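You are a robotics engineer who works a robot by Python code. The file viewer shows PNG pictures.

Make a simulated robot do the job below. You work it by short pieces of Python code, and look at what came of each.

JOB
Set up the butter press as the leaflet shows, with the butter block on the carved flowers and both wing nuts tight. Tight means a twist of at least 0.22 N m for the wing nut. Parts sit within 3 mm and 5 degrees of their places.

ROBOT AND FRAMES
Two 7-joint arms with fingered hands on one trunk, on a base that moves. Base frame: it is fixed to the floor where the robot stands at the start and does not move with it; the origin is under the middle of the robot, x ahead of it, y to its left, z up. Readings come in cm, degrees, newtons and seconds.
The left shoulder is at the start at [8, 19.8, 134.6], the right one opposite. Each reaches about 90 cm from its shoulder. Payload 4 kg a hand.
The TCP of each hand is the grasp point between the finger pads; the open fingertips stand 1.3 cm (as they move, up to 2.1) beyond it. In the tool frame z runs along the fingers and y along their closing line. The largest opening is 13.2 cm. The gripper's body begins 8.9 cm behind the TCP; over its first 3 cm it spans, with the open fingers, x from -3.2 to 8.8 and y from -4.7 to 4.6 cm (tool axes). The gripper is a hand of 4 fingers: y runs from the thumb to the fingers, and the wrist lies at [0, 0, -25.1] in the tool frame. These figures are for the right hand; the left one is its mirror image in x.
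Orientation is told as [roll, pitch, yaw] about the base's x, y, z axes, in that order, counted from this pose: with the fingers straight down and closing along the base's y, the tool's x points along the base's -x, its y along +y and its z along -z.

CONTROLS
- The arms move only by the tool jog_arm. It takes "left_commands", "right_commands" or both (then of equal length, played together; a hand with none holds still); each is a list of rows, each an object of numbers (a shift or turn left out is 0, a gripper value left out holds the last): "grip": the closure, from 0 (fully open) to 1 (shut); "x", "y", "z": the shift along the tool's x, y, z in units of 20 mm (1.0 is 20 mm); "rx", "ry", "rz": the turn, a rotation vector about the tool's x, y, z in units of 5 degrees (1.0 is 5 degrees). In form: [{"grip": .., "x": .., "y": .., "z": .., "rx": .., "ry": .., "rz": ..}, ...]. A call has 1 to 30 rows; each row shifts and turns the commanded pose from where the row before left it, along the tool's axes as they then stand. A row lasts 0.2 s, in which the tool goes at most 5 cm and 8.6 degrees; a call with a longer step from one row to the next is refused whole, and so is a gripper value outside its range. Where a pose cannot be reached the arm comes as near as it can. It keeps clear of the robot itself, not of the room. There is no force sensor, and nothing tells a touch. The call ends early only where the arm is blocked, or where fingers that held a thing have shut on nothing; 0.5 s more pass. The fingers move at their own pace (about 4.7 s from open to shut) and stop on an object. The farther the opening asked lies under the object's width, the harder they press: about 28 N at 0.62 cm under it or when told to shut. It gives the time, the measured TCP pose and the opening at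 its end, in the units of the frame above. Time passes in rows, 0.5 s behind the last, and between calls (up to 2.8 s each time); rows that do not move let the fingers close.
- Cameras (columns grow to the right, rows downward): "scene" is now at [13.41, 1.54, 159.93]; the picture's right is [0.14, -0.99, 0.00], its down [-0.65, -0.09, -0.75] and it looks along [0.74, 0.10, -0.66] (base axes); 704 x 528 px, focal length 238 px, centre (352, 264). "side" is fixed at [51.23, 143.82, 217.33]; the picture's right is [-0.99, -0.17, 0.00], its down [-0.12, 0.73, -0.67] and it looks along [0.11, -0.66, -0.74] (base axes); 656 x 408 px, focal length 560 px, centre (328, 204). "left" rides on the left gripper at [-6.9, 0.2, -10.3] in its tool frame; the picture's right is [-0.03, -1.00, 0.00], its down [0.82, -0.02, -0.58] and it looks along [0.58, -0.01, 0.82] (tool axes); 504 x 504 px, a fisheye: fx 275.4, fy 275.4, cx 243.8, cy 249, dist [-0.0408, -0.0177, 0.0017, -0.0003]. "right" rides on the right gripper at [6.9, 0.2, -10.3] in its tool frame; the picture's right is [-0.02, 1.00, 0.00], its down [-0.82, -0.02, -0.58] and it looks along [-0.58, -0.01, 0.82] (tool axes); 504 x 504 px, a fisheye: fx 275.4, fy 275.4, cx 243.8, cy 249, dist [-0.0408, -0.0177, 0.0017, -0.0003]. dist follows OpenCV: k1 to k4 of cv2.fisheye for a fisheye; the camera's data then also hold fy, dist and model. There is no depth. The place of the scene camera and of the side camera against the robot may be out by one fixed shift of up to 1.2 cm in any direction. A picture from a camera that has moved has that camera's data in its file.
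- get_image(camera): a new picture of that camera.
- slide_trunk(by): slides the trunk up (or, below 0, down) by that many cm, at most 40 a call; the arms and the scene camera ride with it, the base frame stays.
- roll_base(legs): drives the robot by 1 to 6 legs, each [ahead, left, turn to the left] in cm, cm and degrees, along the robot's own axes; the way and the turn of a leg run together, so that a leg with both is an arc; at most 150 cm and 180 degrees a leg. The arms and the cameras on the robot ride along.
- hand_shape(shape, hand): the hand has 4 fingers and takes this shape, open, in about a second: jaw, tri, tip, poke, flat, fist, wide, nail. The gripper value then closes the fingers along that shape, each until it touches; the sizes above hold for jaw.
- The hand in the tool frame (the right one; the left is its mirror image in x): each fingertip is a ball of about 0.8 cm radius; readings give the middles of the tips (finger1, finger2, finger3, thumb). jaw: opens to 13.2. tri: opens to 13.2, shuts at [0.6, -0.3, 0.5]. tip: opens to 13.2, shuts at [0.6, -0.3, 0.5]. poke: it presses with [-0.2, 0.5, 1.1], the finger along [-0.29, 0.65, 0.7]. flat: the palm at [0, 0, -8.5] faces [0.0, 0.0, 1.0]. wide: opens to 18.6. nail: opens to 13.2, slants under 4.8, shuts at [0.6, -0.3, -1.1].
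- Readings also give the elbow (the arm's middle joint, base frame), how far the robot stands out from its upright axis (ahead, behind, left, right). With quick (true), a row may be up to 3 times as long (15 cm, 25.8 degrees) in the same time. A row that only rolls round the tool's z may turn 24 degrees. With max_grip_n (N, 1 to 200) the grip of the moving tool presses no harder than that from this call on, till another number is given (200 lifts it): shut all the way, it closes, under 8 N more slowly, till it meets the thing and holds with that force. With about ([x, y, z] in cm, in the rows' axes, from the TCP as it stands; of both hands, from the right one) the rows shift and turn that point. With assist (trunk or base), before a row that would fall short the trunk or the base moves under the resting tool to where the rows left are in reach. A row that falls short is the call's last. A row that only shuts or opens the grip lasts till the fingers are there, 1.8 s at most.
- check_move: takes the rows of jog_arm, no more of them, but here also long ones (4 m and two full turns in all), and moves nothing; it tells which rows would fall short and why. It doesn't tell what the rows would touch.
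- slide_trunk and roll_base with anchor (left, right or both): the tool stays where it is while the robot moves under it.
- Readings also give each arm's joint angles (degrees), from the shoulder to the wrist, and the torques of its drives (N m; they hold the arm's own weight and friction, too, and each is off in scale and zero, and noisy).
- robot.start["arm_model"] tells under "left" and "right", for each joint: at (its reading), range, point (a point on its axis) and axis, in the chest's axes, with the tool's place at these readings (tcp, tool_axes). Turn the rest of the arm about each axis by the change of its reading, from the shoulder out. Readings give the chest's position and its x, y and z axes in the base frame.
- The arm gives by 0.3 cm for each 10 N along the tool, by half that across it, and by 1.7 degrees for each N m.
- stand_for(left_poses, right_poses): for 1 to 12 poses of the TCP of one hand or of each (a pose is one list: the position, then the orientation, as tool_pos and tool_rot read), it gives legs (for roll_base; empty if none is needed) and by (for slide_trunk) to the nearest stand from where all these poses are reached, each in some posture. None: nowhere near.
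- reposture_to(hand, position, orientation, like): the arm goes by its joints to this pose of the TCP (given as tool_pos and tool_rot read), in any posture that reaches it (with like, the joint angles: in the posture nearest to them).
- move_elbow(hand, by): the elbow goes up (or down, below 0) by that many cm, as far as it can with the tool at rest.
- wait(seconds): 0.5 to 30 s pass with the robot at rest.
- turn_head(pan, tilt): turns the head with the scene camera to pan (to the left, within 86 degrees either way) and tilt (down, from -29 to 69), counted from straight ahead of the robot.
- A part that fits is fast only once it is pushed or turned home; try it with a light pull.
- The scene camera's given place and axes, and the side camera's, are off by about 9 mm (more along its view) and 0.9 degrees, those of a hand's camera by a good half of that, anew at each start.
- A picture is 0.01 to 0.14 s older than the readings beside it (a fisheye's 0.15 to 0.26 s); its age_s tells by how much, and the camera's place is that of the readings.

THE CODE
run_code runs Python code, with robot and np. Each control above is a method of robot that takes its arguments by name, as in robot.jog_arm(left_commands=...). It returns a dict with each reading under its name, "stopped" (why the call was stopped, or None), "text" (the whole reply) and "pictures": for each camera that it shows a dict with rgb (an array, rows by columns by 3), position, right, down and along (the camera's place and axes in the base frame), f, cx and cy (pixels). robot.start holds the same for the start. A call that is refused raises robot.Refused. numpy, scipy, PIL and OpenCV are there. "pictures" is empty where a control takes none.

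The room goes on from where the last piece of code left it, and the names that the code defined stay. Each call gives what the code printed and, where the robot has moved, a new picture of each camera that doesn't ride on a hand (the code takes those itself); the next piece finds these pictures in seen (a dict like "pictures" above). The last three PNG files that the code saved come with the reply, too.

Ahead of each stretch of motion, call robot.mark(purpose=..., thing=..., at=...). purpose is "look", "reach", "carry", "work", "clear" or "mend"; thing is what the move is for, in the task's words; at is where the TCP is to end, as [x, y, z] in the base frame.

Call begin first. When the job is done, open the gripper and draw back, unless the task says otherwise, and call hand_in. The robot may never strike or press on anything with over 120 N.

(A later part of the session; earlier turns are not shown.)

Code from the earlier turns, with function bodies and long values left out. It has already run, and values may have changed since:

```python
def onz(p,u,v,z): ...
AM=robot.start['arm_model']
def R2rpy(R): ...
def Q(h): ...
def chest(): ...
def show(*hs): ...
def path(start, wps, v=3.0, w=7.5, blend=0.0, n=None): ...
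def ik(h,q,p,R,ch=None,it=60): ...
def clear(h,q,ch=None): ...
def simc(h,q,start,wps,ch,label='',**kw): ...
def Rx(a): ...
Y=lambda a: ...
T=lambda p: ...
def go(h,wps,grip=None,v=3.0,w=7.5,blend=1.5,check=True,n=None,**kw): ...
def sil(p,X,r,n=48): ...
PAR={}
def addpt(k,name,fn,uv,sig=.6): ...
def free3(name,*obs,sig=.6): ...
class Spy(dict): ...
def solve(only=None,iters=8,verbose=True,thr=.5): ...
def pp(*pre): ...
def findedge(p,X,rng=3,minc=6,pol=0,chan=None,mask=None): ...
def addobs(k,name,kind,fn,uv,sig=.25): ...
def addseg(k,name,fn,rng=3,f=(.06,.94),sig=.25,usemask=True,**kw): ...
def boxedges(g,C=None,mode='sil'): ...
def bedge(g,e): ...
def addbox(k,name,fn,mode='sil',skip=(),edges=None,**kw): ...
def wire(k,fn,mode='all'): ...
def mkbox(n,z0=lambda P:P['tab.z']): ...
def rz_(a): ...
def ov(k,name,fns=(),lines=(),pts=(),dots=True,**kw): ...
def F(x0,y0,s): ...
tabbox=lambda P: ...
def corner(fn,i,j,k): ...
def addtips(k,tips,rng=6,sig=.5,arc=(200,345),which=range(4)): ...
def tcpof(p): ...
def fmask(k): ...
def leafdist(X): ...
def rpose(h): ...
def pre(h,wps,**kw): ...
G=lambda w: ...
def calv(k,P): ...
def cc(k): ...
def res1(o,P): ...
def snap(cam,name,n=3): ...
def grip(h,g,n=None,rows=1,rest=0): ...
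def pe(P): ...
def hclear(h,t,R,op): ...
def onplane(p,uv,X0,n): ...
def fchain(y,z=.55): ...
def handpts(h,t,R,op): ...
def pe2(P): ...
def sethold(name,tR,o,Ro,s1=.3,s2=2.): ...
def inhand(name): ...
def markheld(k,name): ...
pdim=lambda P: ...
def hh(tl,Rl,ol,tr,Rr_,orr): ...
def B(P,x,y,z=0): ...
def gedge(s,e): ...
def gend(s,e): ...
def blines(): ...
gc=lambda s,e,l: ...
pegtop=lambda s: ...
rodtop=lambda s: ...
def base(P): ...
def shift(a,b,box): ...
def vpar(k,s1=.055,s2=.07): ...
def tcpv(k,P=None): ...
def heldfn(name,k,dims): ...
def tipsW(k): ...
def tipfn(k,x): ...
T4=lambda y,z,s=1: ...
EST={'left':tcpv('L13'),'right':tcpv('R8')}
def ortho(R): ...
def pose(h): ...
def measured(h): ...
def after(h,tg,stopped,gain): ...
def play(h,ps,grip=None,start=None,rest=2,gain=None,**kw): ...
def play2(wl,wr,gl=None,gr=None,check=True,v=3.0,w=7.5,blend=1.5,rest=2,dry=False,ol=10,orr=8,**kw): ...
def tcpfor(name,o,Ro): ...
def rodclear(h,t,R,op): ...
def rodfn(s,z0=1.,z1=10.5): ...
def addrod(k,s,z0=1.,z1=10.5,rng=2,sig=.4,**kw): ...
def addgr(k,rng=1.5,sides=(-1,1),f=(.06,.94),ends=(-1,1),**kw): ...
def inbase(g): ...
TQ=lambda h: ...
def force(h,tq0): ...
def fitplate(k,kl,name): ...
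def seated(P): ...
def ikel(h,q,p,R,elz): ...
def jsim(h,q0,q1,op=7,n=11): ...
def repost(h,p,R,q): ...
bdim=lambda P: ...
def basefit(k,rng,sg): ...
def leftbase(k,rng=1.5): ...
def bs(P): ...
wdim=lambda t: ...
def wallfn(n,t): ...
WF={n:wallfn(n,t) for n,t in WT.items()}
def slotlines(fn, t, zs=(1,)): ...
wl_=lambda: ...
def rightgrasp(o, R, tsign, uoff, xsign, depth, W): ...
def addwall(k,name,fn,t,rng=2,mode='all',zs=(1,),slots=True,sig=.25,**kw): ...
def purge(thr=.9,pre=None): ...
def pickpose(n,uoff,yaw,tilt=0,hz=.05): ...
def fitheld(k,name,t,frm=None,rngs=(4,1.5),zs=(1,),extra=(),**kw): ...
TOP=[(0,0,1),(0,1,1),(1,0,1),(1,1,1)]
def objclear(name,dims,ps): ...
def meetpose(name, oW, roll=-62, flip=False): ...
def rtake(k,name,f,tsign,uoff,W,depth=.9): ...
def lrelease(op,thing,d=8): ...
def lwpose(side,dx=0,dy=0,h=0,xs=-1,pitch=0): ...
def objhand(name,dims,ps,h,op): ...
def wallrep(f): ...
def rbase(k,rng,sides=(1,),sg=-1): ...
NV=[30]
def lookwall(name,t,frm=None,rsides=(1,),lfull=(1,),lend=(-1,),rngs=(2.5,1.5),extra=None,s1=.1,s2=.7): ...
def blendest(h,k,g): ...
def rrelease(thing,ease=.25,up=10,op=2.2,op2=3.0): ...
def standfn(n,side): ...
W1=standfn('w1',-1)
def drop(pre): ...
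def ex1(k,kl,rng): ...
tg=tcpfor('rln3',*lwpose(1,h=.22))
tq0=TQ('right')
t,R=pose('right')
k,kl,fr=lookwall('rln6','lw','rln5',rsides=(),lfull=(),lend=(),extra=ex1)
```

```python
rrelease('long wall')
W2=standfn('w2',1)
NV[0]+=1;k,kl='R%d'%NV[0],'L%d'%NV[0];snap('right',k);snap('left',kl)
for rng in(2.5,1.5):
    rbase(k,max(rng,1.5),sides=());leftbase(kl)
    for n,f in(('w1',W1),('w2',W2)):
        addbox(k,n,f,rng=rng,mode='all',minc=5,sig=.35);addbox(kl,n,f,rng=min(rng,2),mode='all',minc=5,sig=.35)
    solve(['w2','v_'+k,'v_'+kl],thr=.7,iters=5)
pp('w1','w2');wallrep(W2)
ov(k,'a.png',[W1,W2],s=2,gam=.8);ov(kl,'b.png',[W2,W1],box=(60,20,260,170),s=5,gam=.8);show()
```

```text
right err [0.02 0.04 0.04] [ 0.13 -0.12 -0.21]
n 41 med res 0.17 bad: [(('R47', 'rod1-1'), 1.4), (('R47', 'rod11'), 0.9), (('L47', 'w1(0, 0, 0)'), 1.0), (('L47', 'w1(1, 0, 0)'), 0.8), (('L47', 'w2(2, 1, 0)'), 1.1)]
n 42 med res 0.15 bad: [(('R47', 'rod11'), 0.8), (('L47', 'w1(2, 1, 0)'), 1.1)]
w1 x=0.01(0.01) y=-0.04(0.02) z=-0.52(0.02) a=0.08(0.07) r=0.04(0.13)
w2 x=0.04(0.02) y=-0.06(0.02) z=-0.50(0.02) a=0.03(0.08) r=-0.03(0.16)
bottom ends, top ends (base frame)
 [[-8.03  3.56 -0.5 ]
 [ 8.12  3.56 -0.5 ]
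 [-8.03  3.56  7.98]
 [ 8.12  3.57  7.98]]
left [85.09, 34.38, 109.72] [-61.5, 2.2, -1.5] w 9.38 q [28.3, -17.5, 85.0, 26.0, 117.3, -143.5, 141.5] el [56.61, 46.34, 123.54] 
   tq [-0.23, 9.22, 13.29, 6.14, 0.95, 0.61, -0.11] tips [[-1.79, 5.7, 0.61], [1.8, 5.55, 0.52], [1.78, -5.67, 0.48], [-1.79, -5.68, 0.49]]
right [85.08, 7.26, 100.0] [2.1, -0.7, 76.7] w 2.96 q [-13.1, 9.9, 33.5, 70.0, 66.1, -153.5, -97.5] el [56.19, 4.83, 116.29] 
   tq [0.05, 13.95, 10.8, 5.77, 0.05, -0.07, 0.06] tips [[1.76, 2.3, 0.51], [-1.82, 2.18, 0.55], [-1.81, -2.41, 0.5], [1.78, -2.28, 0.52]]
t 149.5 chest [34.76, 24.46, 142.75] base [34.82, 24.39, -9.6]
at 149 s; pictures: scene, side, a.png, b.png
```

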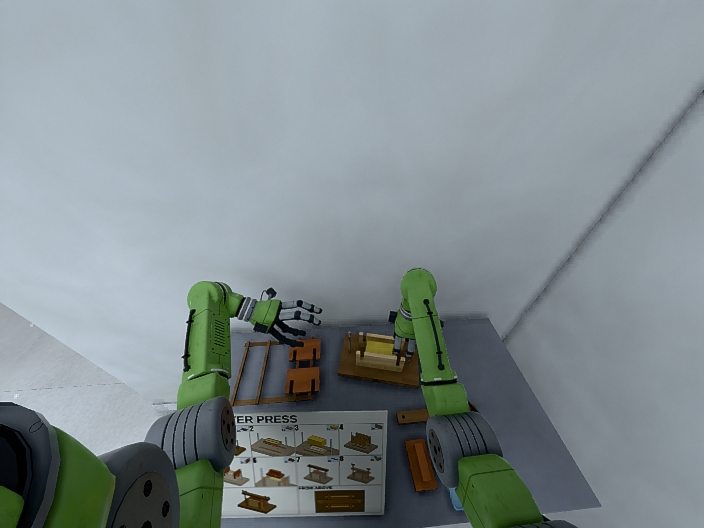

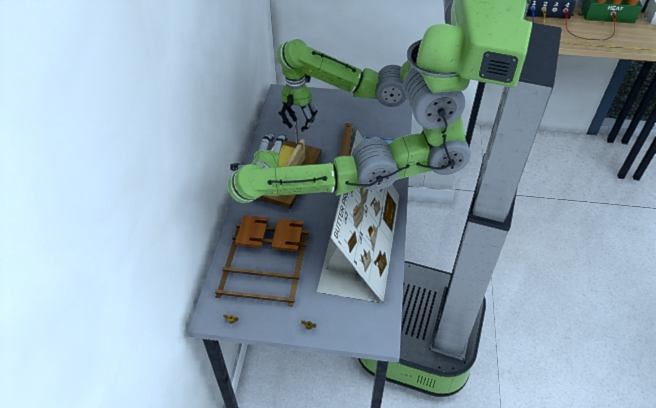

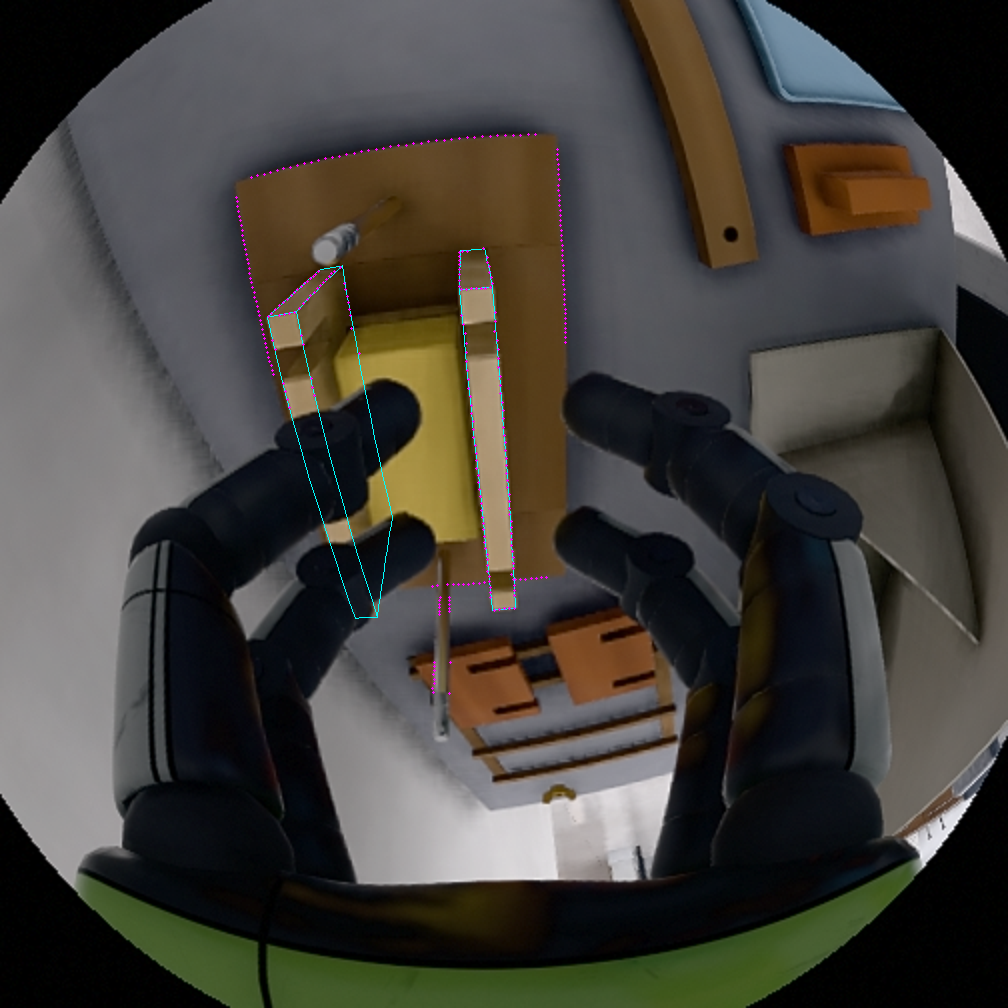

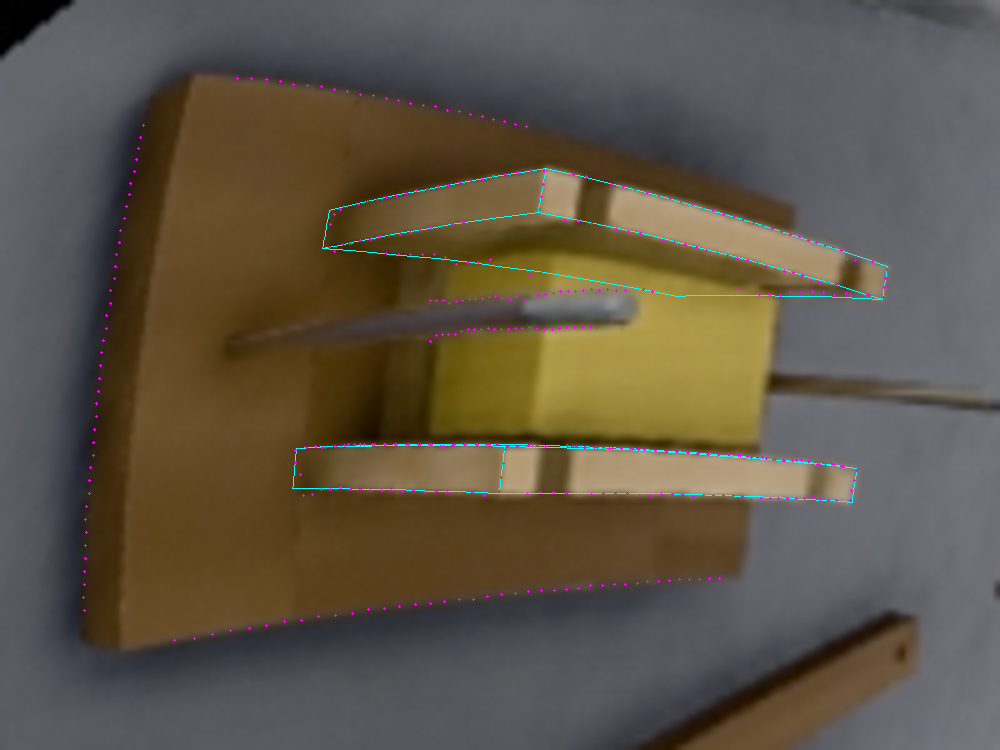

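```python
for op in(1.2,2.2,11.1,13.2):print(op,fchain(op/2+.8).round(2).tolist())
print(AM['left']['range'],AM['right']['range'])
def swpose(end,dx=0,dy=0,h=0,xs=1):
    Rb_=rz_(PAR['base.a']);x=xs*Rb_[:,1];y=np.array([0,0,-1.])
    return B(PAR,end*PAR['lw.s']+dx,dy,PAR['sw.W']/2+h),np.c_[x,y,np.cross(x,y)]
for end in(-1,1):
    o,R=swpose(end);t,RR=rightgrasp(o,R,-1,0,1,.7,PAR['sw.W'])
    print(end,t,R2rpy(RR),[round(rodclear('right',t,RR,op),2) for op in(1.2,2.2,3)],ik('right',np.array([-13,10,30,70,60,-150,-20.]),t,RR))
print(WF['sf'](PAR))
ov('R47','a.png',[WF['sf'],WF['sn']],box=(190,290,360,410),s=6,gam=.8,dots=False)
```

```text
1.2 [[1.4, 0.55], [3.15, -1.01], [4.37, -4.32], [2.8, -8.8]]
2.2 [[1.9, 0.55], [3.57, -1.1], [4.59, -4.41], [2.8, -8.8]]
11.1 [[6.35, 0.55], [6.44, -1.8], [5.69, -5.15], [2.8, -8.8]]
13.2 [[7.4, 0.55], [6.61, -2.12], [5.44, -5.39], [2.8, -8.8]]
[[-107.0, 107.0], [-66.0, 124.0], [-26.0, 95.0], [2.0, 147.0], [-164.0, 164.0], [-164.0, 164.0], [-172.0, 172.0]] [[-107.0, 107.0], [-66.0, 124.0], [-26.0, 95.0], [2.0, 147.0], [-164.0, 164.0], [-164.0, 164.0], [-172.0, 172.0]]
-1 [88.47  6.02 90.48] [  0.     0.   -10.65] [np.float64(0.47), np.float64(0.42), np.float64(0.4)] (array([ -12.15,   22.37,   10.77,   64.58,   41.34, -120.77,  -35.2 ]), np.float64(0.001101606011059481))
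1 [90.72 17.97 90.48] [  0.     0.   -10.65] [np.float64(0.47), np.float64(0.42), np.float64(0.4)] (array([ -24.93,   33.66,    6.24,   52.1 ,   36.67, -112.27,  -27.07]), np.float64(0.0018107734968850929))
(array([93.69, 39.53, 82.05]), array([[-0.04, -1.  ,  0.  ],
       [ 1.  , -0.04,  0.  ],
       [ 0.  ,  0.  ,  1.  ]]), array([-5.57, -3.96, -0.6 ]), array([5.57, 3.96, 0.6 ]))
at 149 s; pictures: a.png
```

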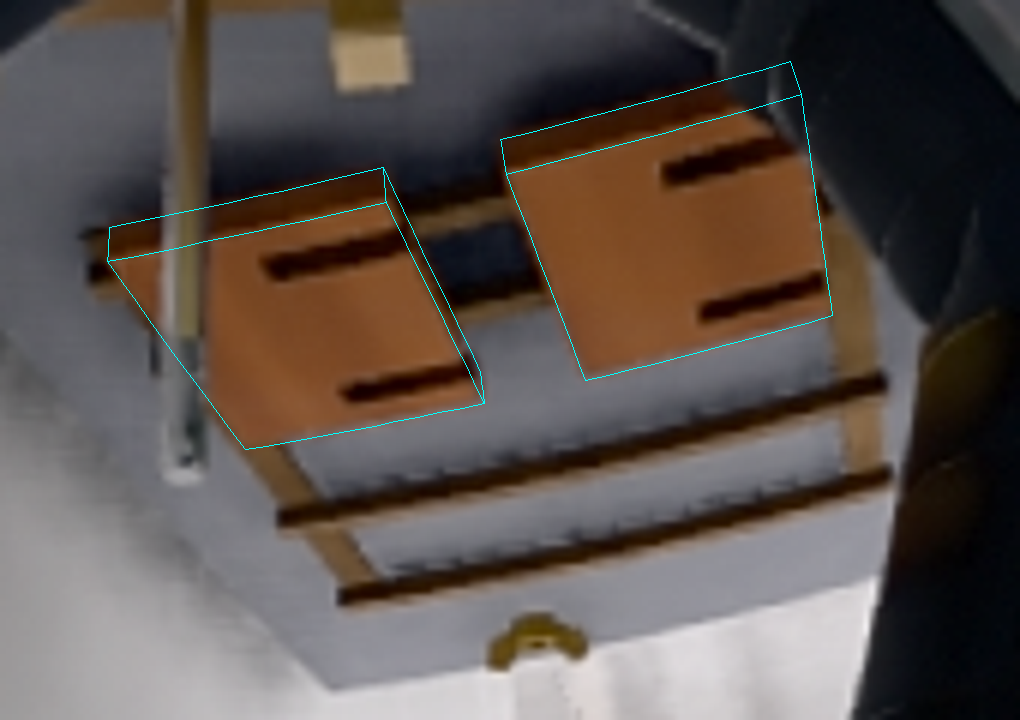

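```python
def swpick(n,voff=.8,hz=-.05):
    o,R,_,_=WF[n](PAR);Rg=Y(PAR[n+'.a']-90)
    return o+voff*R[:,1]+[0,0,hz]-.5*Rg[:,2],Rg
def swmeet(oW,roll=-62):
    RW=Rx(roll)@np.eye(3);return np.array(oW,float),RW
for n in('sf','sn'):
    tp,Rp=swpick(n);o,R,_,_=WF[n](PAR);sethold('tmp',(tp,Rp),o,R)
    q,e=simc('left',Q('left'),pose('left'),[(tp+[0,0,7],Rp)],chest(),n+' above')
    q,e=simc('left',q,e,[(tp,Rp)],chest(),n+' down')
    oW,RW=swmeet([84,27,106]);tm,Rm=tcpfor('tmp',oW,RW);print(tm,R2rpy(Rm),RW[:,1])
    q2,e2=simc('left',q,e,[(tp+[0,0,9],Rp),(tm,Rm)],chest(),n+' meet')
    tR,RR=rightgrasp(oW,RW,-1,0,-1,.7,PAR['sw.W']);print(tR,R2rpy(RR),'hh',hh(tm,Rm,11.1,tR,RR,3),hh(tm,Rm,11.1,tR,RR,1.2))
    print('obj',objclear('tmp',wdim('sw'),path(e,[(tp+[0,0,9],Rp),(tm,Rm)])))
q,e=simc('right',Q('right'),pose('right'),[(tR-5*RR[:,2],RR)],chest(),'r pre')
q,e=simc('right',q,e,[(tR,RR)],chest(),'r take')
for end in(-1,1):
    o,R=swpose(end);t,R_=rightgrasp(o,R,-1,0,1,.7,PAR['sw.W'])
    q2,e2=simc('right',q,e,[(t+[0,0,15],R_),(t,R_)],chest(),'r place')
```

```text
sf above     9 q [   6.    5.   46.   39.   35. -110.  132.] maxerr 0.00 minclear 4.4 end 4.4 el [ 62.  41. 118.]
sf down      3 q [  6.  13.  32.  34.  28. -95. 125.] maxerr 0.00 minclear 2.5 end 2.5 el [ 64.  41. 117.]
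[ 84.    27.77 105.5 ] [ -0. -62. -90.] [ 0.    0.47 -0.88]
sf meet      18 q [  20.  -17.   56.   61.  111. -131.   51.] maxerr 0.00 minclear 2.1 end 2.1 el [ 54.  44. 116.]
[ 84.    25.23 109.32] [28.  0.  0.] hh 3.256609114330045 3.428323259176712
obj [12.8  5.5  5.1]
sn above     9 q [   4.  -26.   62.   57.   38. -115.  136.] maxerr 0.00 minclear 2.3 end 2.3 el [ 51.  42. 116.]
sn down      3 q [   4.  -19.   51.   52.   31. -101.  130.] maxerr 0.00 minclear -1.9 end -1.9 el [ 52.  42. 114.]
[ 84.    27.77 105.5 ] [  0. -62. -90.] [ 0.    0.47 -0.88]
sn meet      18 q [  20.  -18.   58.   59.  111. -130.   50.] maxerr 0.00 minclear -0.2 end 2.3 el [ 54.  44. 116.]
[ 84.    25.23 109.32] [28.  0.  0.] hh 3.256609114330038 3.4283232591767057
obj [12.8  7.9 12.5]
r pre        11 q [ -19.   -2.   77.   42.   84. -141.  -14.] maxerr 0.00 minclear 9.4 end 15.6 el [ 56.   6. 125.]
r take       2 q [ -22.   -2.   68.   47.   77. -133.  -19.] maxerr 0.00 minclear 12.2 end 12.2 el [ 55.   7. 123.]
r place      12 q [ -12.   13.   34.   46.   38. -114.  -39.] maxerr 0.00 minclear 7.4 end 7.4 el [ 58.   5. 118.]
r place      9 q [ -25.   27.   26.   35.   34. -106.  -30.] maxerr 0.00 minclear 6.0 end 6.0 el [ 61.  10. 120.]
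at 149 s; pictures: none, as the robot has not moved
```

```python
tp,Rp=swpick('sf')
robot.mark(purpose='reach',thing='end wall',at=tp.tolist())
go('left',[(tp+[0,0,6],Rp)],grip=G(12.9))
NV[0]+=1;kl='L%d'%NV[0];snap('left',kl);show('left');print(clear('left',Q('left')))
ov(kl,'a.png',[WF['sf'],WF['sn']],lines=[g(PAR) for n in('sf','sn') for g in slotlines(WF[n],'sw').values()],s=2,gam=.8)
```

```text
left err [-0.04  0.08 -0.07] [ 0.12 -0.19 -0.39]
left [92.8, 39.57, 88.42] [0.0, -0.1, 2.2] w 12.95 q [5.7, 4.2, 46.7, 37.9, 34.2, -107.4, 130.2] el [62.32, 41.4, 117.92] 
   tq [-0.39, 13.12, 12.43, 6.44, -0.04, 0.11, -0.13] tips [[-1.78, 7.18, 0.61], [1.88, 7.29, 0.57], [1.8, -7.26, 0.47], [-1.78, -7.32, 0.46]]
t 151.9 chest [34.79, 24.42, 142.54] base [34.82, 24.39, -9.6]
3.9446413484212304
at 152 s; pictures: scene, side, a.png
```

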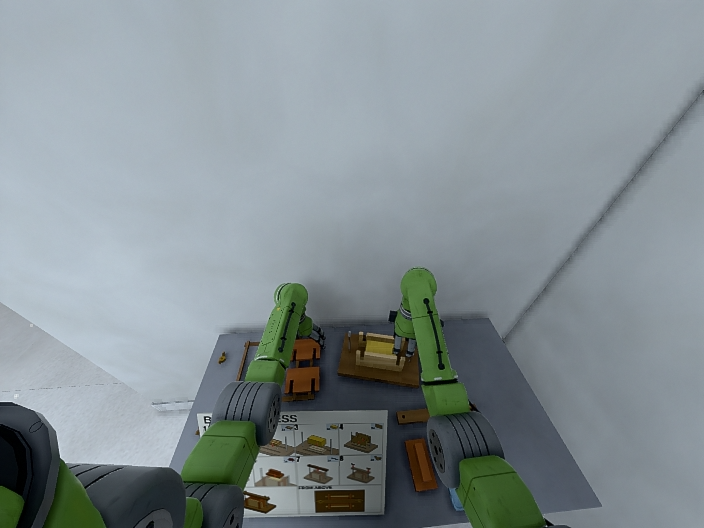

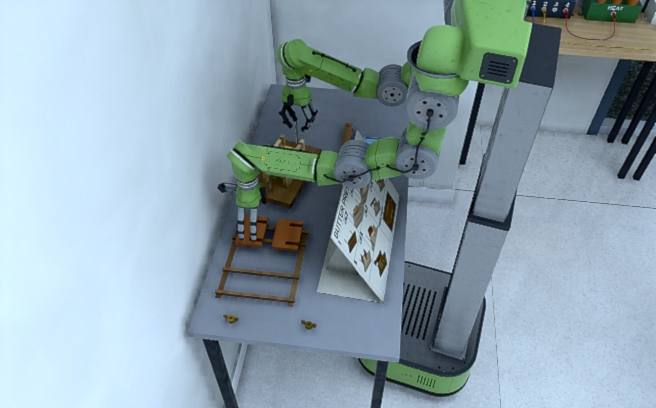

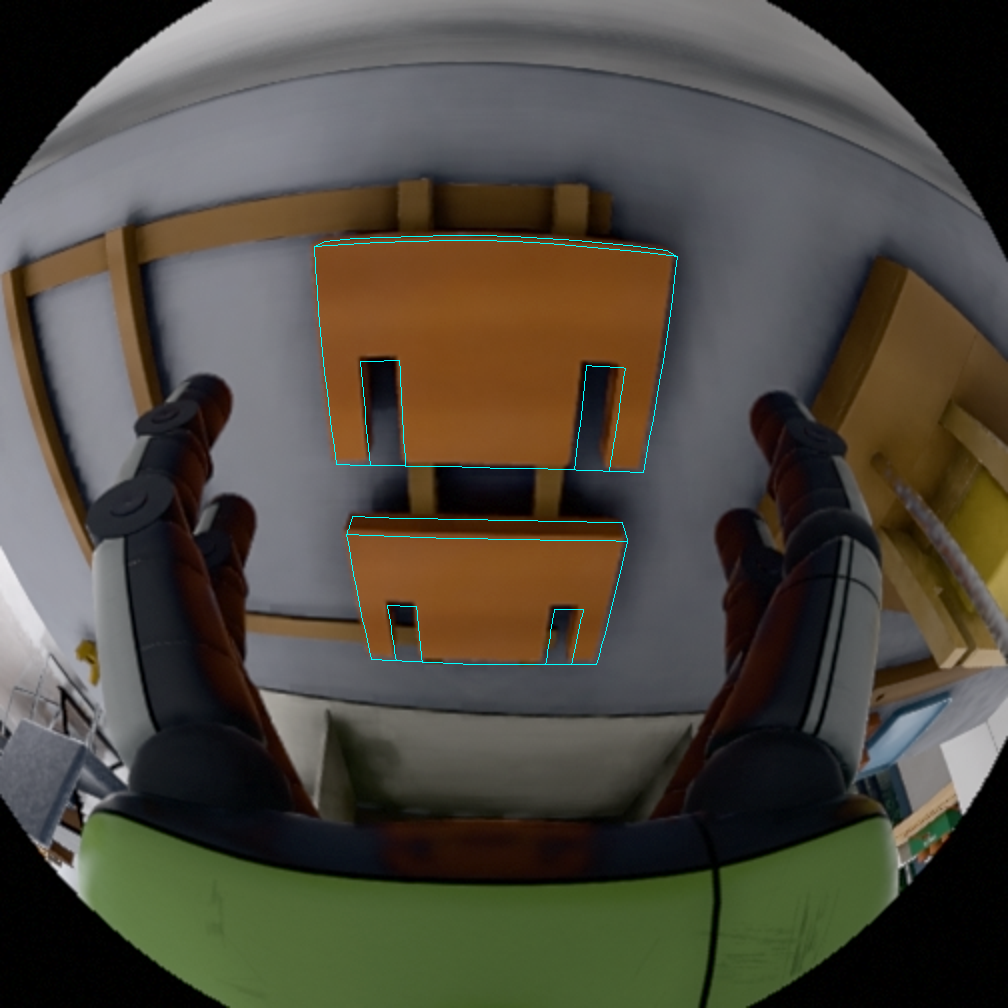

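```python
for rng in(2,1.5):
    for n in('sf','sn'): addwall(kl,n,WF[n],'sw',rng=rng,edges=TOP)
    solve(['sf','sn','sw','v_'+kl],iters=5)
pp('sf','sn','sw');print('far edge',onz(cc(kl),235,31,79.88))
blendest('left',kl,.8)
tp,Rp=swpick('sf',voff=.3,hz=-.12);print(tp)
robot.mark(purpose='reach',thing='end wall',at=tp.tolist())
tqL=TQ('left')
go('left',[(tp+[0,0,2.2],Rp,2.),(tp,Rp,1.1)],blend=.7)
NV[0]+=1;kl='L%d'%NV[0];snap('left',kl)
for rng in(3,1.5):
    addwall(kl,'sf',WF['sf'],'sw',rng=rng,edges=TOP);addbox(kl,'sn',WF['sn'],rng=rng,edges=TOP);solve(['sf','sw','v_'+kl],iters=5)
o,R,_,_=WF['sf'](PAR);print('tips in wall frame\n',(tipsW(kl)-o)@R);pp('sw')
ov(kl,'a.png',[WF['sf'],WF['sn']],lines=[g(PAR) for n in('sf','sn') for g in slotlines(WF[n],'sw').values()],s=2,gam=.8)
```

```text
n 77 med res 0.15 bad: [(('L10', 'sf(0, 1, 0)'), 1.0)]
n 86 med res 0.17 bad: [(('L10', 'sf(0, 1, 0)'), 1.0)]
sf x=93.68(0.02) y=39.53(0.01) a=92.46(0.10)
sn x=82.53(0.01) y=39.05(0.01) a=92.54(0.12)
sw L=11.15(0.02) W=7.94(0.02) H=1.20(0.01) s=3.62(0.01) sw=1.27(0.01) sd=4.02(0.01)
far edge [103.9   40.86  79.88]
[93.38 39.52 82.43]
left err [ 0.01  0.08 -0.18] [ 0.06 -0.14 -0.27]
n 99 med res 0.17 bad: [(('L10', 'sf(0, 1, 0)'), 1.0)]
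n 100 med res 0.17 bad: [(('L10', 'sf(0, 1, 0)'), 1.0)]
tips in wall frame
 [[ 7.17 -1.49 -0.14]
 [ 7.29  2.17 -0.1 ]
 [-7.26  2.14 -0.01]
 [-7.33 -1.44 -0.  ]]
sw L=11.15(0.01) W=7.95(0.01) H=1.20(0.01) s=3.62(0.00) sw=1.28(0.01) sd=4.03(0.01)
at 153 s; pictures: scene, side, a.png
```

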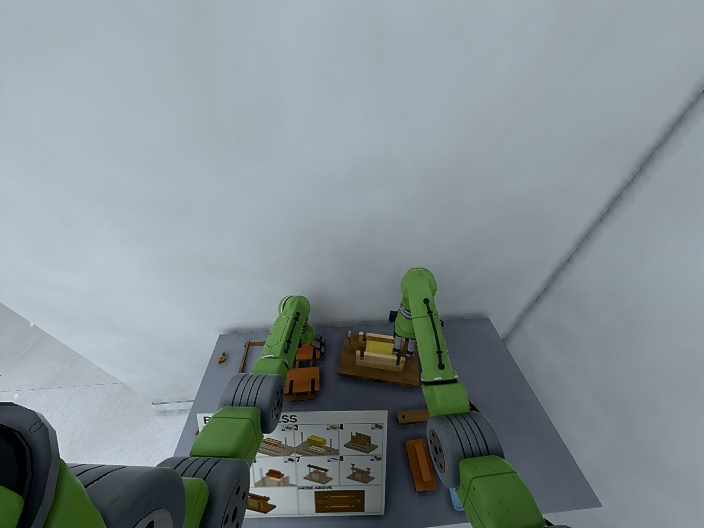

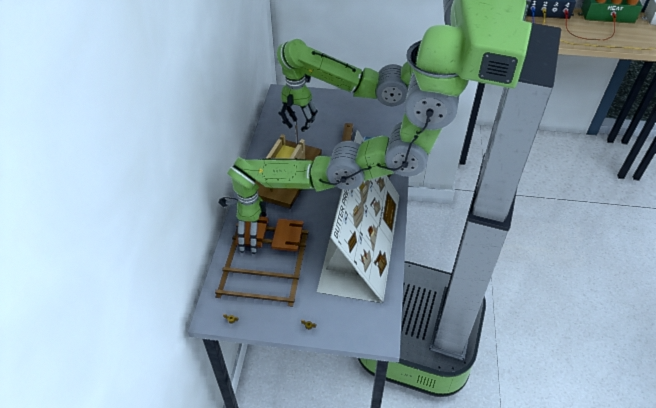

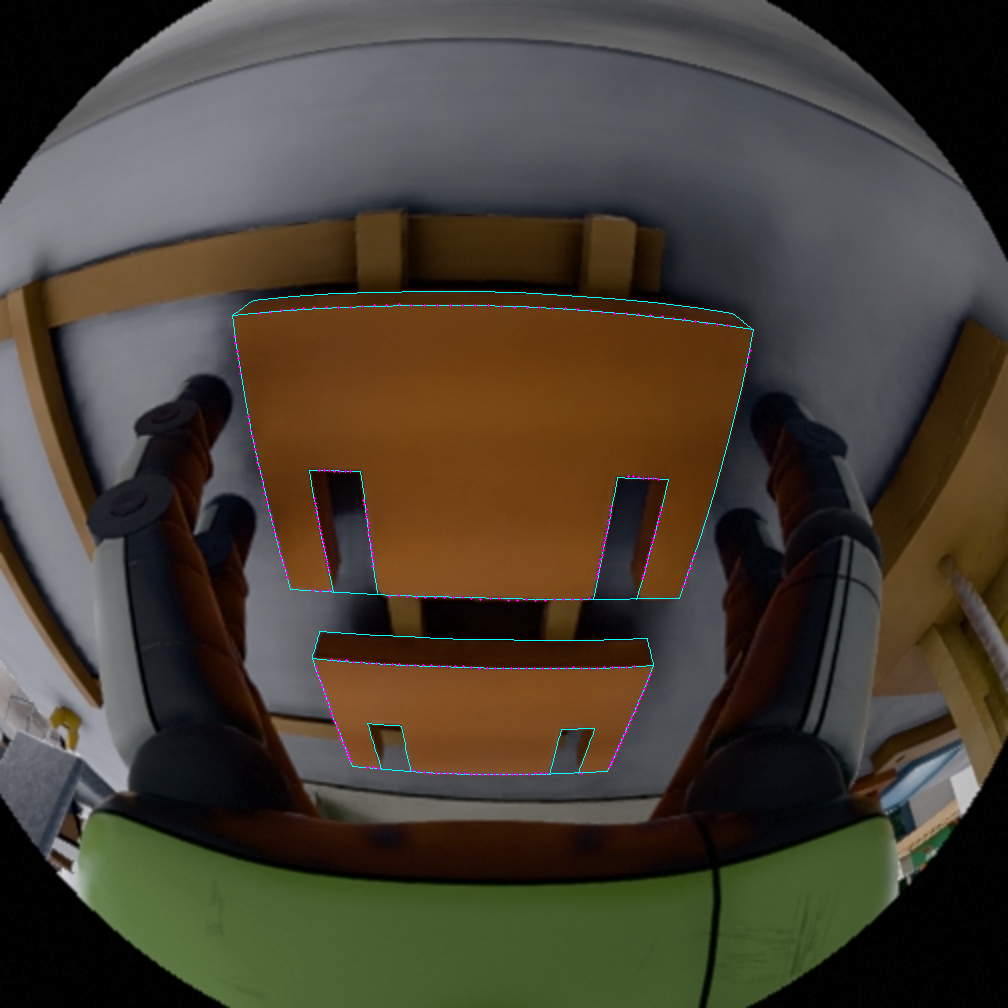

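```python
grip('left',G(10.7),9,rest=2)
NV[0]+=1;kl='L%d'%NV[0];snap('left',kl)
o,R,_,_=WF['sf'](PAR);sethold('hsf',tcpv(kl),o,R)
f=fitheld(kl,'hsf','sw',edges=TOP);o,R,_,_=f(PAR);print('tips in wall frame\n',(tipsW(kl)-o)@R)
t,Rr=pose('left');robot.mark(purpose='carry',thing='end wall',at=[84,27.5,105.6])
go('left',[(t+[0,0,1.6],Rr,.55)],blend=0);show('left')
NV[0]+=1;kl='L%d'%NV[0];snap('left',kl)
f=fitheld(kl,'hsf2','sw','hsf',edges=TOP);o,R,_,_=f(PAR);print('tips in wall frame\n',(tipsW(kl)-o)@R)
ov(kl,'a.png',[f],s=2,gam=.8)
```

```text
left [93.33, 39.62, 82.29] [0.0, -0.1, 2.1] w 11.02 q [5.8, 12.6, 33.8, 32.1, 28.1, -93.7, 123.9] el [63.83, 41.51, 117.31] 
   tq [-0.5, 13.7, 11.84, 5.8, 0.09, 0.07, -0.09] tips [[-1.72, 6.18, 0.63], [1.84, 6.12, 0.6], [1.81, -6.13, 0.57], [-1.79, -6.09, 0.59]]
t 155.0 chest [34.97, 24.38, 142.59] base [34.82, 24.39, -9.6]
n 6 med res 0.13 bad: []
hsf 0=-0.33(0.01) 1=0.04(0.01) 2=0.38(0.02) 3=-0.16(0.46) 4=0.26(0.19) 5=0.29(0.19)
tips in wall frame
 [[ 6.14 -1.38 -0.25]
 [ 6.07  2.18 -0.25]
 [-6.18  2.12 -0.19]
 [-6.13 -1.48 -0.18]]
left err [ 0.08  0.07 -0.07] [ 0.07 -0.21 -0.32]
left [93.47, 39.61, 83.96] [0.0, -0.1, 2.1] w 11.02 q [5.8, 10.6, 37.4, 33.3, 29.5, -97.1, 125.3] el [63.49, 41.46, 117.14] 
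   tq [-0.38, 14.17, 12.42, 6.08, 0.03, 0.04, -0.07] tips [[-1.72, 6.18, 0.63], [1.84, 6.12, 0.6], [1.81, -6.13, 0.57], [-1.79, -6.09, 0.59]]
t 156.1 chest [34.99, 24.38, 142.59] base [34.82, 24.39, -9.6]
n 8 med res 0.16 bad: []
hsf2 0=-0.33(0.01) 1=0.04(0.01) 2=0.39(0.01) 3=0.19(0.33) 4=-0.12(0.12) 5=0.04(0.14)
tips in wall frame
 [[ 6.14 -1.37 -0.23]
 [ 6.07  2.19 -0.22]
 [-6.18  2.12 -0.2 ]
 [-6.12 -1.48 -0.2 ]]
at 156 s; pictures: scene, side, a.png
```

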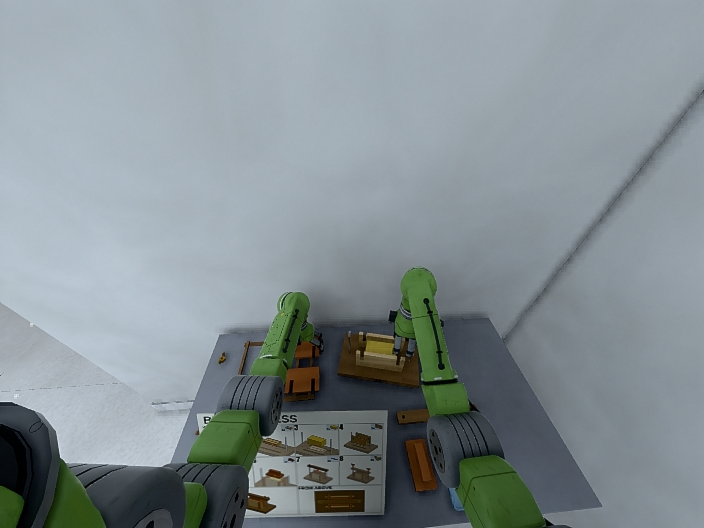

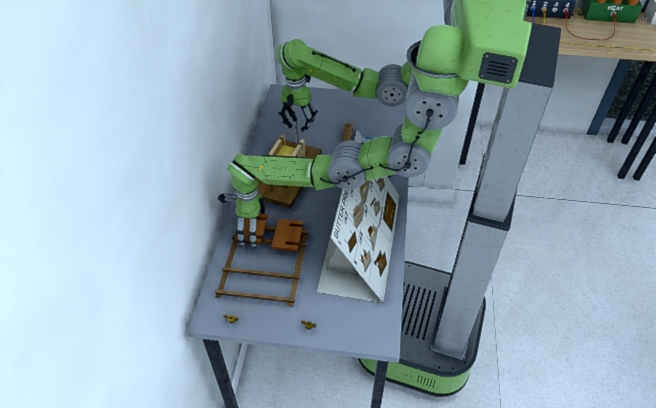

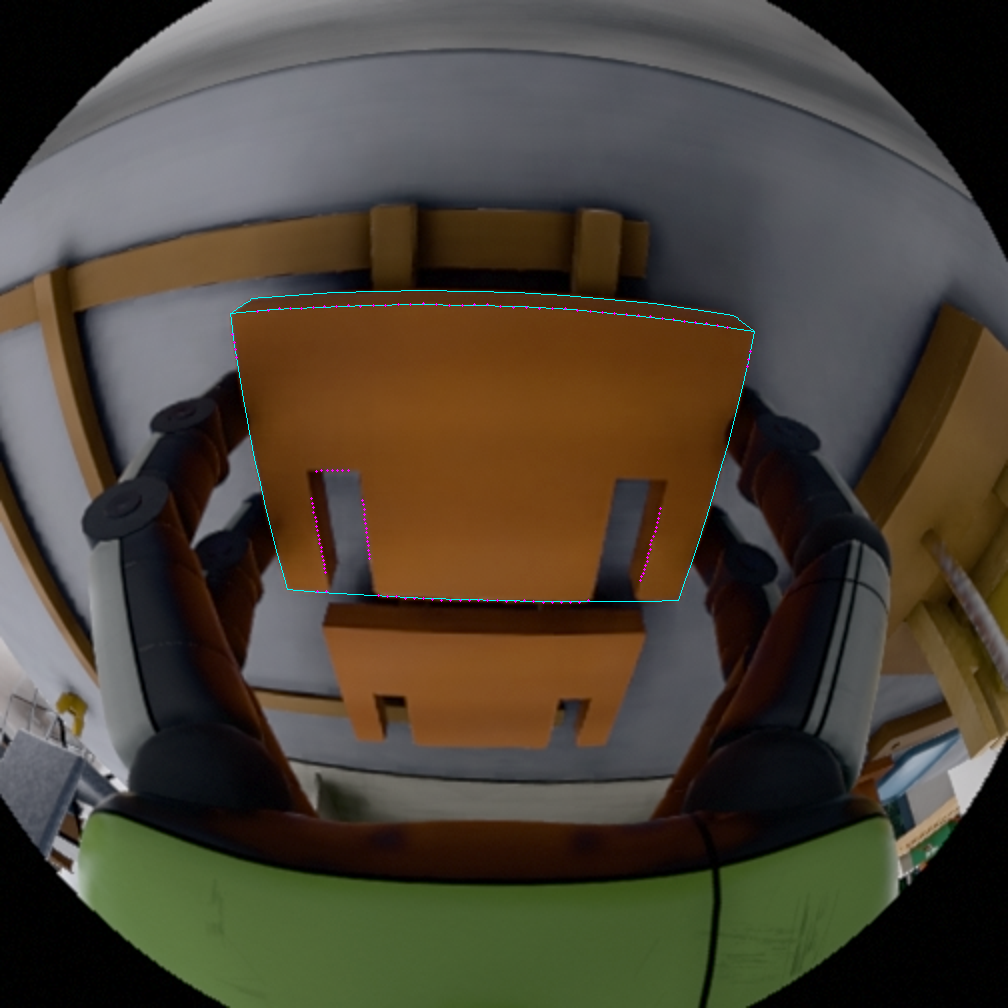

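```python
oW,RW=swmeet([84,27,106]);tm,Rm=tcpfor('hsf2',oW,RW);t,Rr=pose('left')
tR,RR=rightgrasp(oW,RW,-1,0,-1,.7,PAR['sw.W'])
wl=[(t+[-1,0,7],Rr),(tm,Rm)];wr=[(tR-4*RR[:,2],RR)]
pl,pr=play2(wl,wr,dry=True,ol=11.1,orr=3.6)
print(objclear('hsf2',wdim('sw'),pl),max((handpts('left',*p,11)[0][:,0]+handpts('left',*p,11)[1]).max() for p in pl))
robot.mark(purpose='carry',thing='end wall',at=tm.tolist())
play2(wl,wr,gr=G(3.6),ol=11.1,orr=3.6);show()
NV[0]+=1;k,kl='R%d'%NV[0],'L%d'%NV[0];snap('right',k);snap('left',kl)
f=fitheld(kl,'hsf3','sw','hsf2',edges=TOP)
ov(kl,'a.png',[f],s=2,gam=.8);ov(k,'b.png',[f],s=2,gam=.8)
```

```text
rows 17 hand-hand 4.7
[12.8  5.7  5.5] 102.25915486858929
rows 17 hand-hand 4.7
left err [ 0.03 -0.03 -0.08] [-0.09 -0.24  0.01]
right err [-0.01 -0.07  0.06] [-0.1  -0.07  0.  ]
left [83.95, 27.42, 105.76] [0.1, -62.3, -90.0] w 11.01 q [20.0, -18.0, 56.3, 61.0, 110.6, -130.1, 50.5] el [53.61, 43.74, 115.97] 
   tq [-0.46, 8.13, 12.21, 6.51, 1.04, 0.82, -0.03] tips [[-1.72, 6.18, 0.63], [1.84, 6.12, 0.6], [1.81, -6.13, 0.57], [-1.79, -6.09, 0.59]]
right [84.0, 23.31, 112.92] [27.9, -0.1, 0.1] w 3.57 q [-19.3, -3.8, 79.7, 38.9, 80.3, -136.6, -18.0] el [54.95, 6.46, 125.96] 
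   tq [0.8, 12.81, 11.95, 5.96, 0.51, 0.4, -0.01] tips [[1.79, 2.69, 0.58], [-1.82, 2.62, 0.62], [-1.78, -2.61, 0.44], [1.8, -2.64, 0.47]]
t 160.1 chest [34.87, 24.46, 143.15] base [34.82, 24.39, -9.6]
n 10 med res 0.19 bad: []
hsf3 0=-0.35(0.01) 1=0.03(0.01) 2=0.38(0.01) 3=-0.47(0.27) 4=-0.11(0.12) 5=0.08(0.13)
at 160 s; pictures: scene, side, a.png, b.png
```

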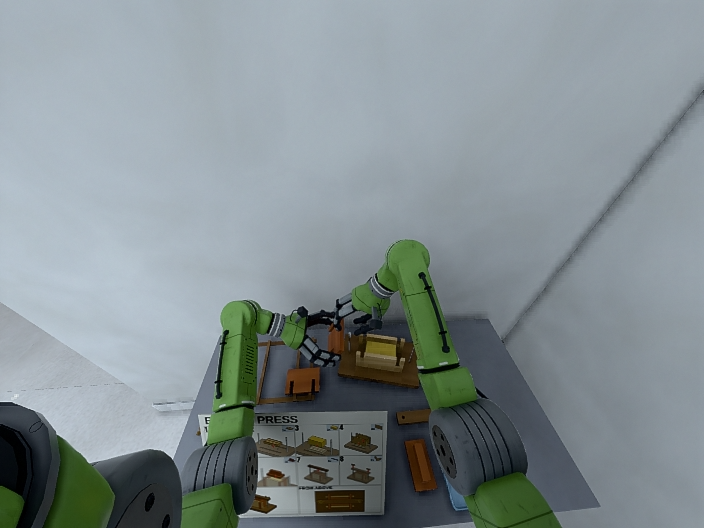

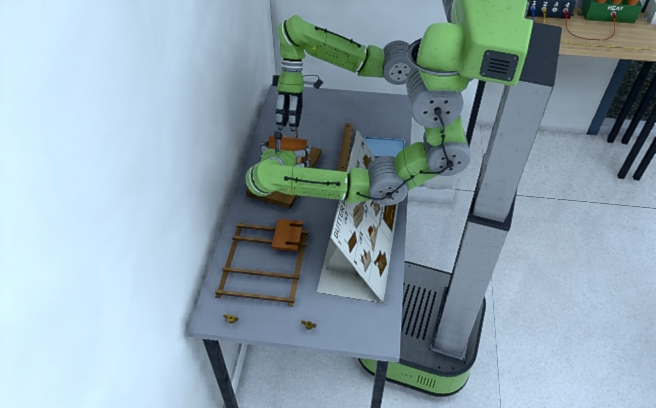

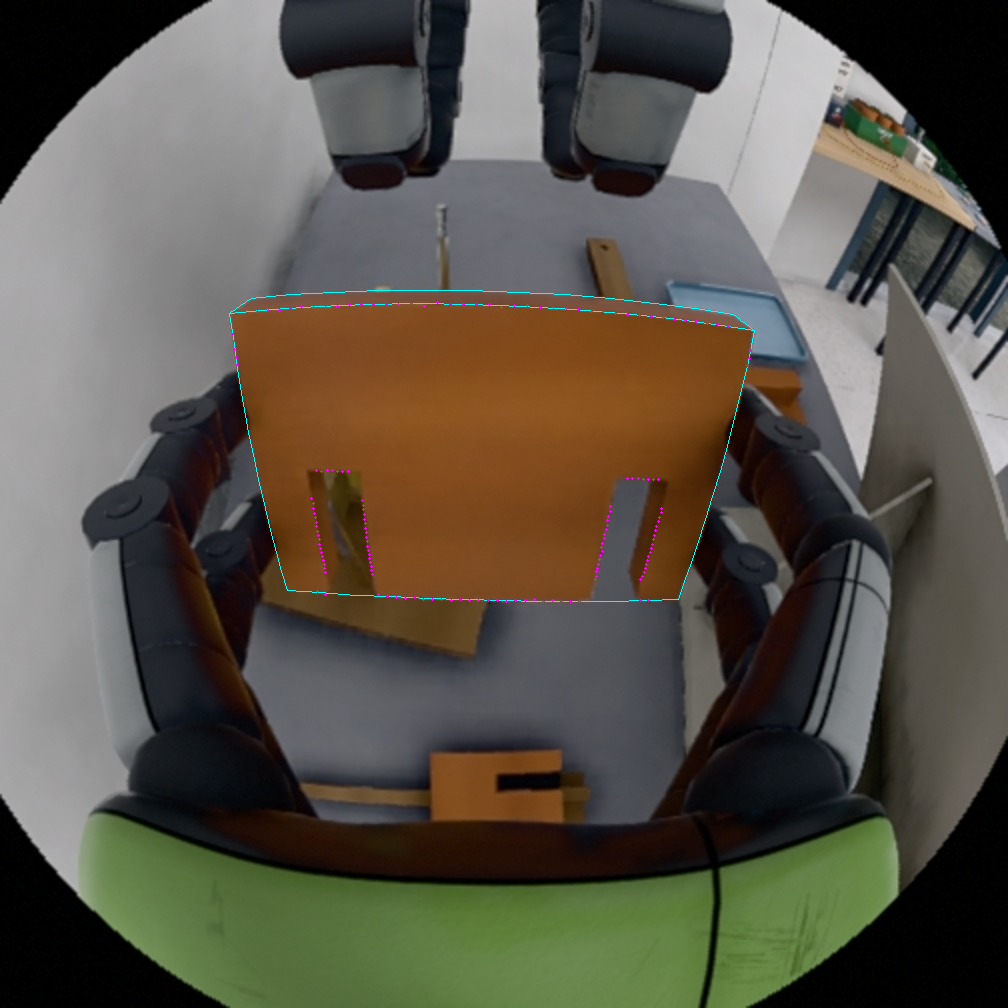

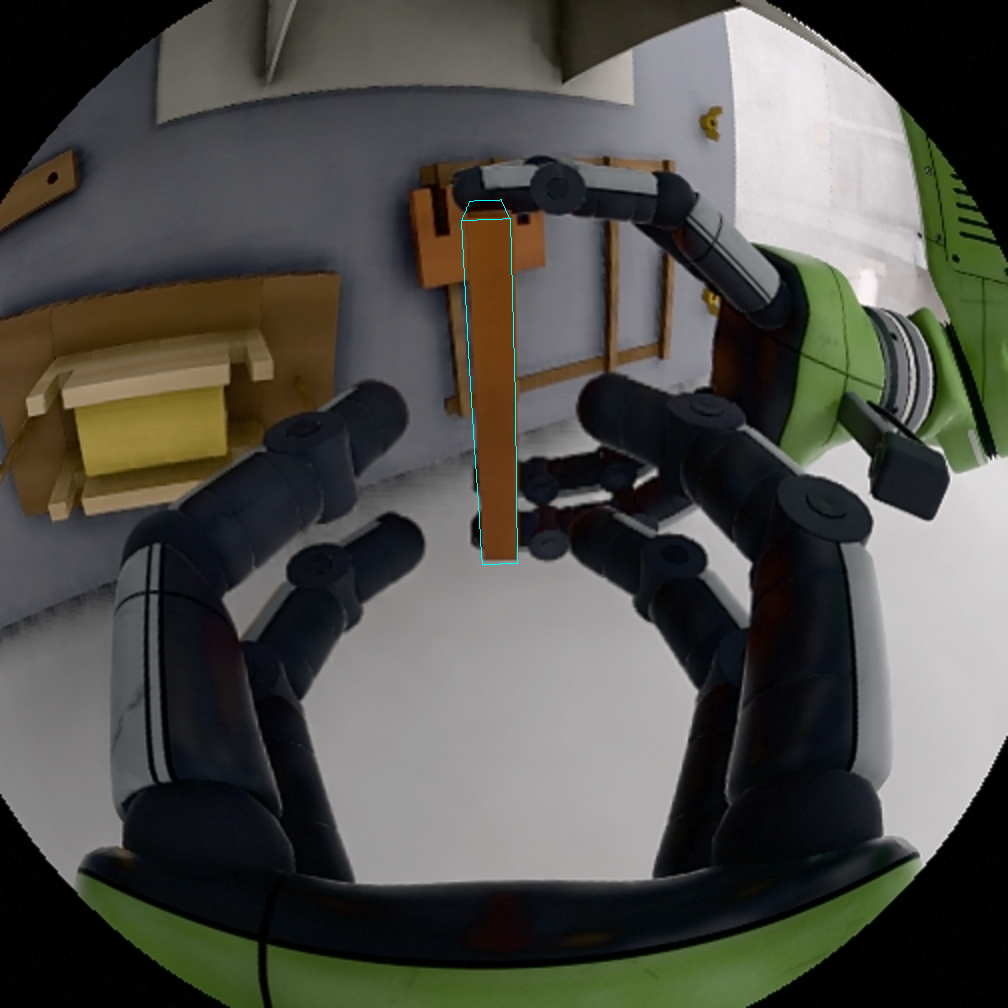

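```python
o,R,tR,RR=rtake(k,'hsf3',f,-1,0,PAR['sw.W'],depth=.85)
robot.mark(purpose='reach',thing='end wall',at=tR.tolist())
go('right',[(tR,RR,1.4)],grip=G(2.6),blend=0)
NV[0]+=1;k,kl='R%d'%NV[0],'L%d'%NV[0];snap('right',k);snap('left',kl)
for rng in(2.5,1.5): addbox(k,'hsf3',f,rng=rng,mode='all',minc=5);solve(['v_'+k],verbose=False,iters=5)
o,R,_,_=f(PAR);print('tips in wall frame\n',(tipsW(k)-o)@R)
ov(kl,'a.png',[heldfn('hsf3',kl,wdim('sw'))],lines=[sil(cc(kl),X,.8) for X in tipsW(k)],s=2,gam=.8);ov(k,'b.png',[f],s=2,gam=.8)
```

```text
step [0.02 0.11 4.39]
right err [-0.11  0.16 -0.17] [ 0.05  0.09 -0.13]
tips in wall frame
 [[-1.91 -3.05  2.18]
 [ 1.72 -3.02  2.3 ]
 [ 1.77 -3.02 -1.93]
 [-1.91 -3.06 -1.95]]
at 161 s; pictures: scene, side, a.png, b.png
```

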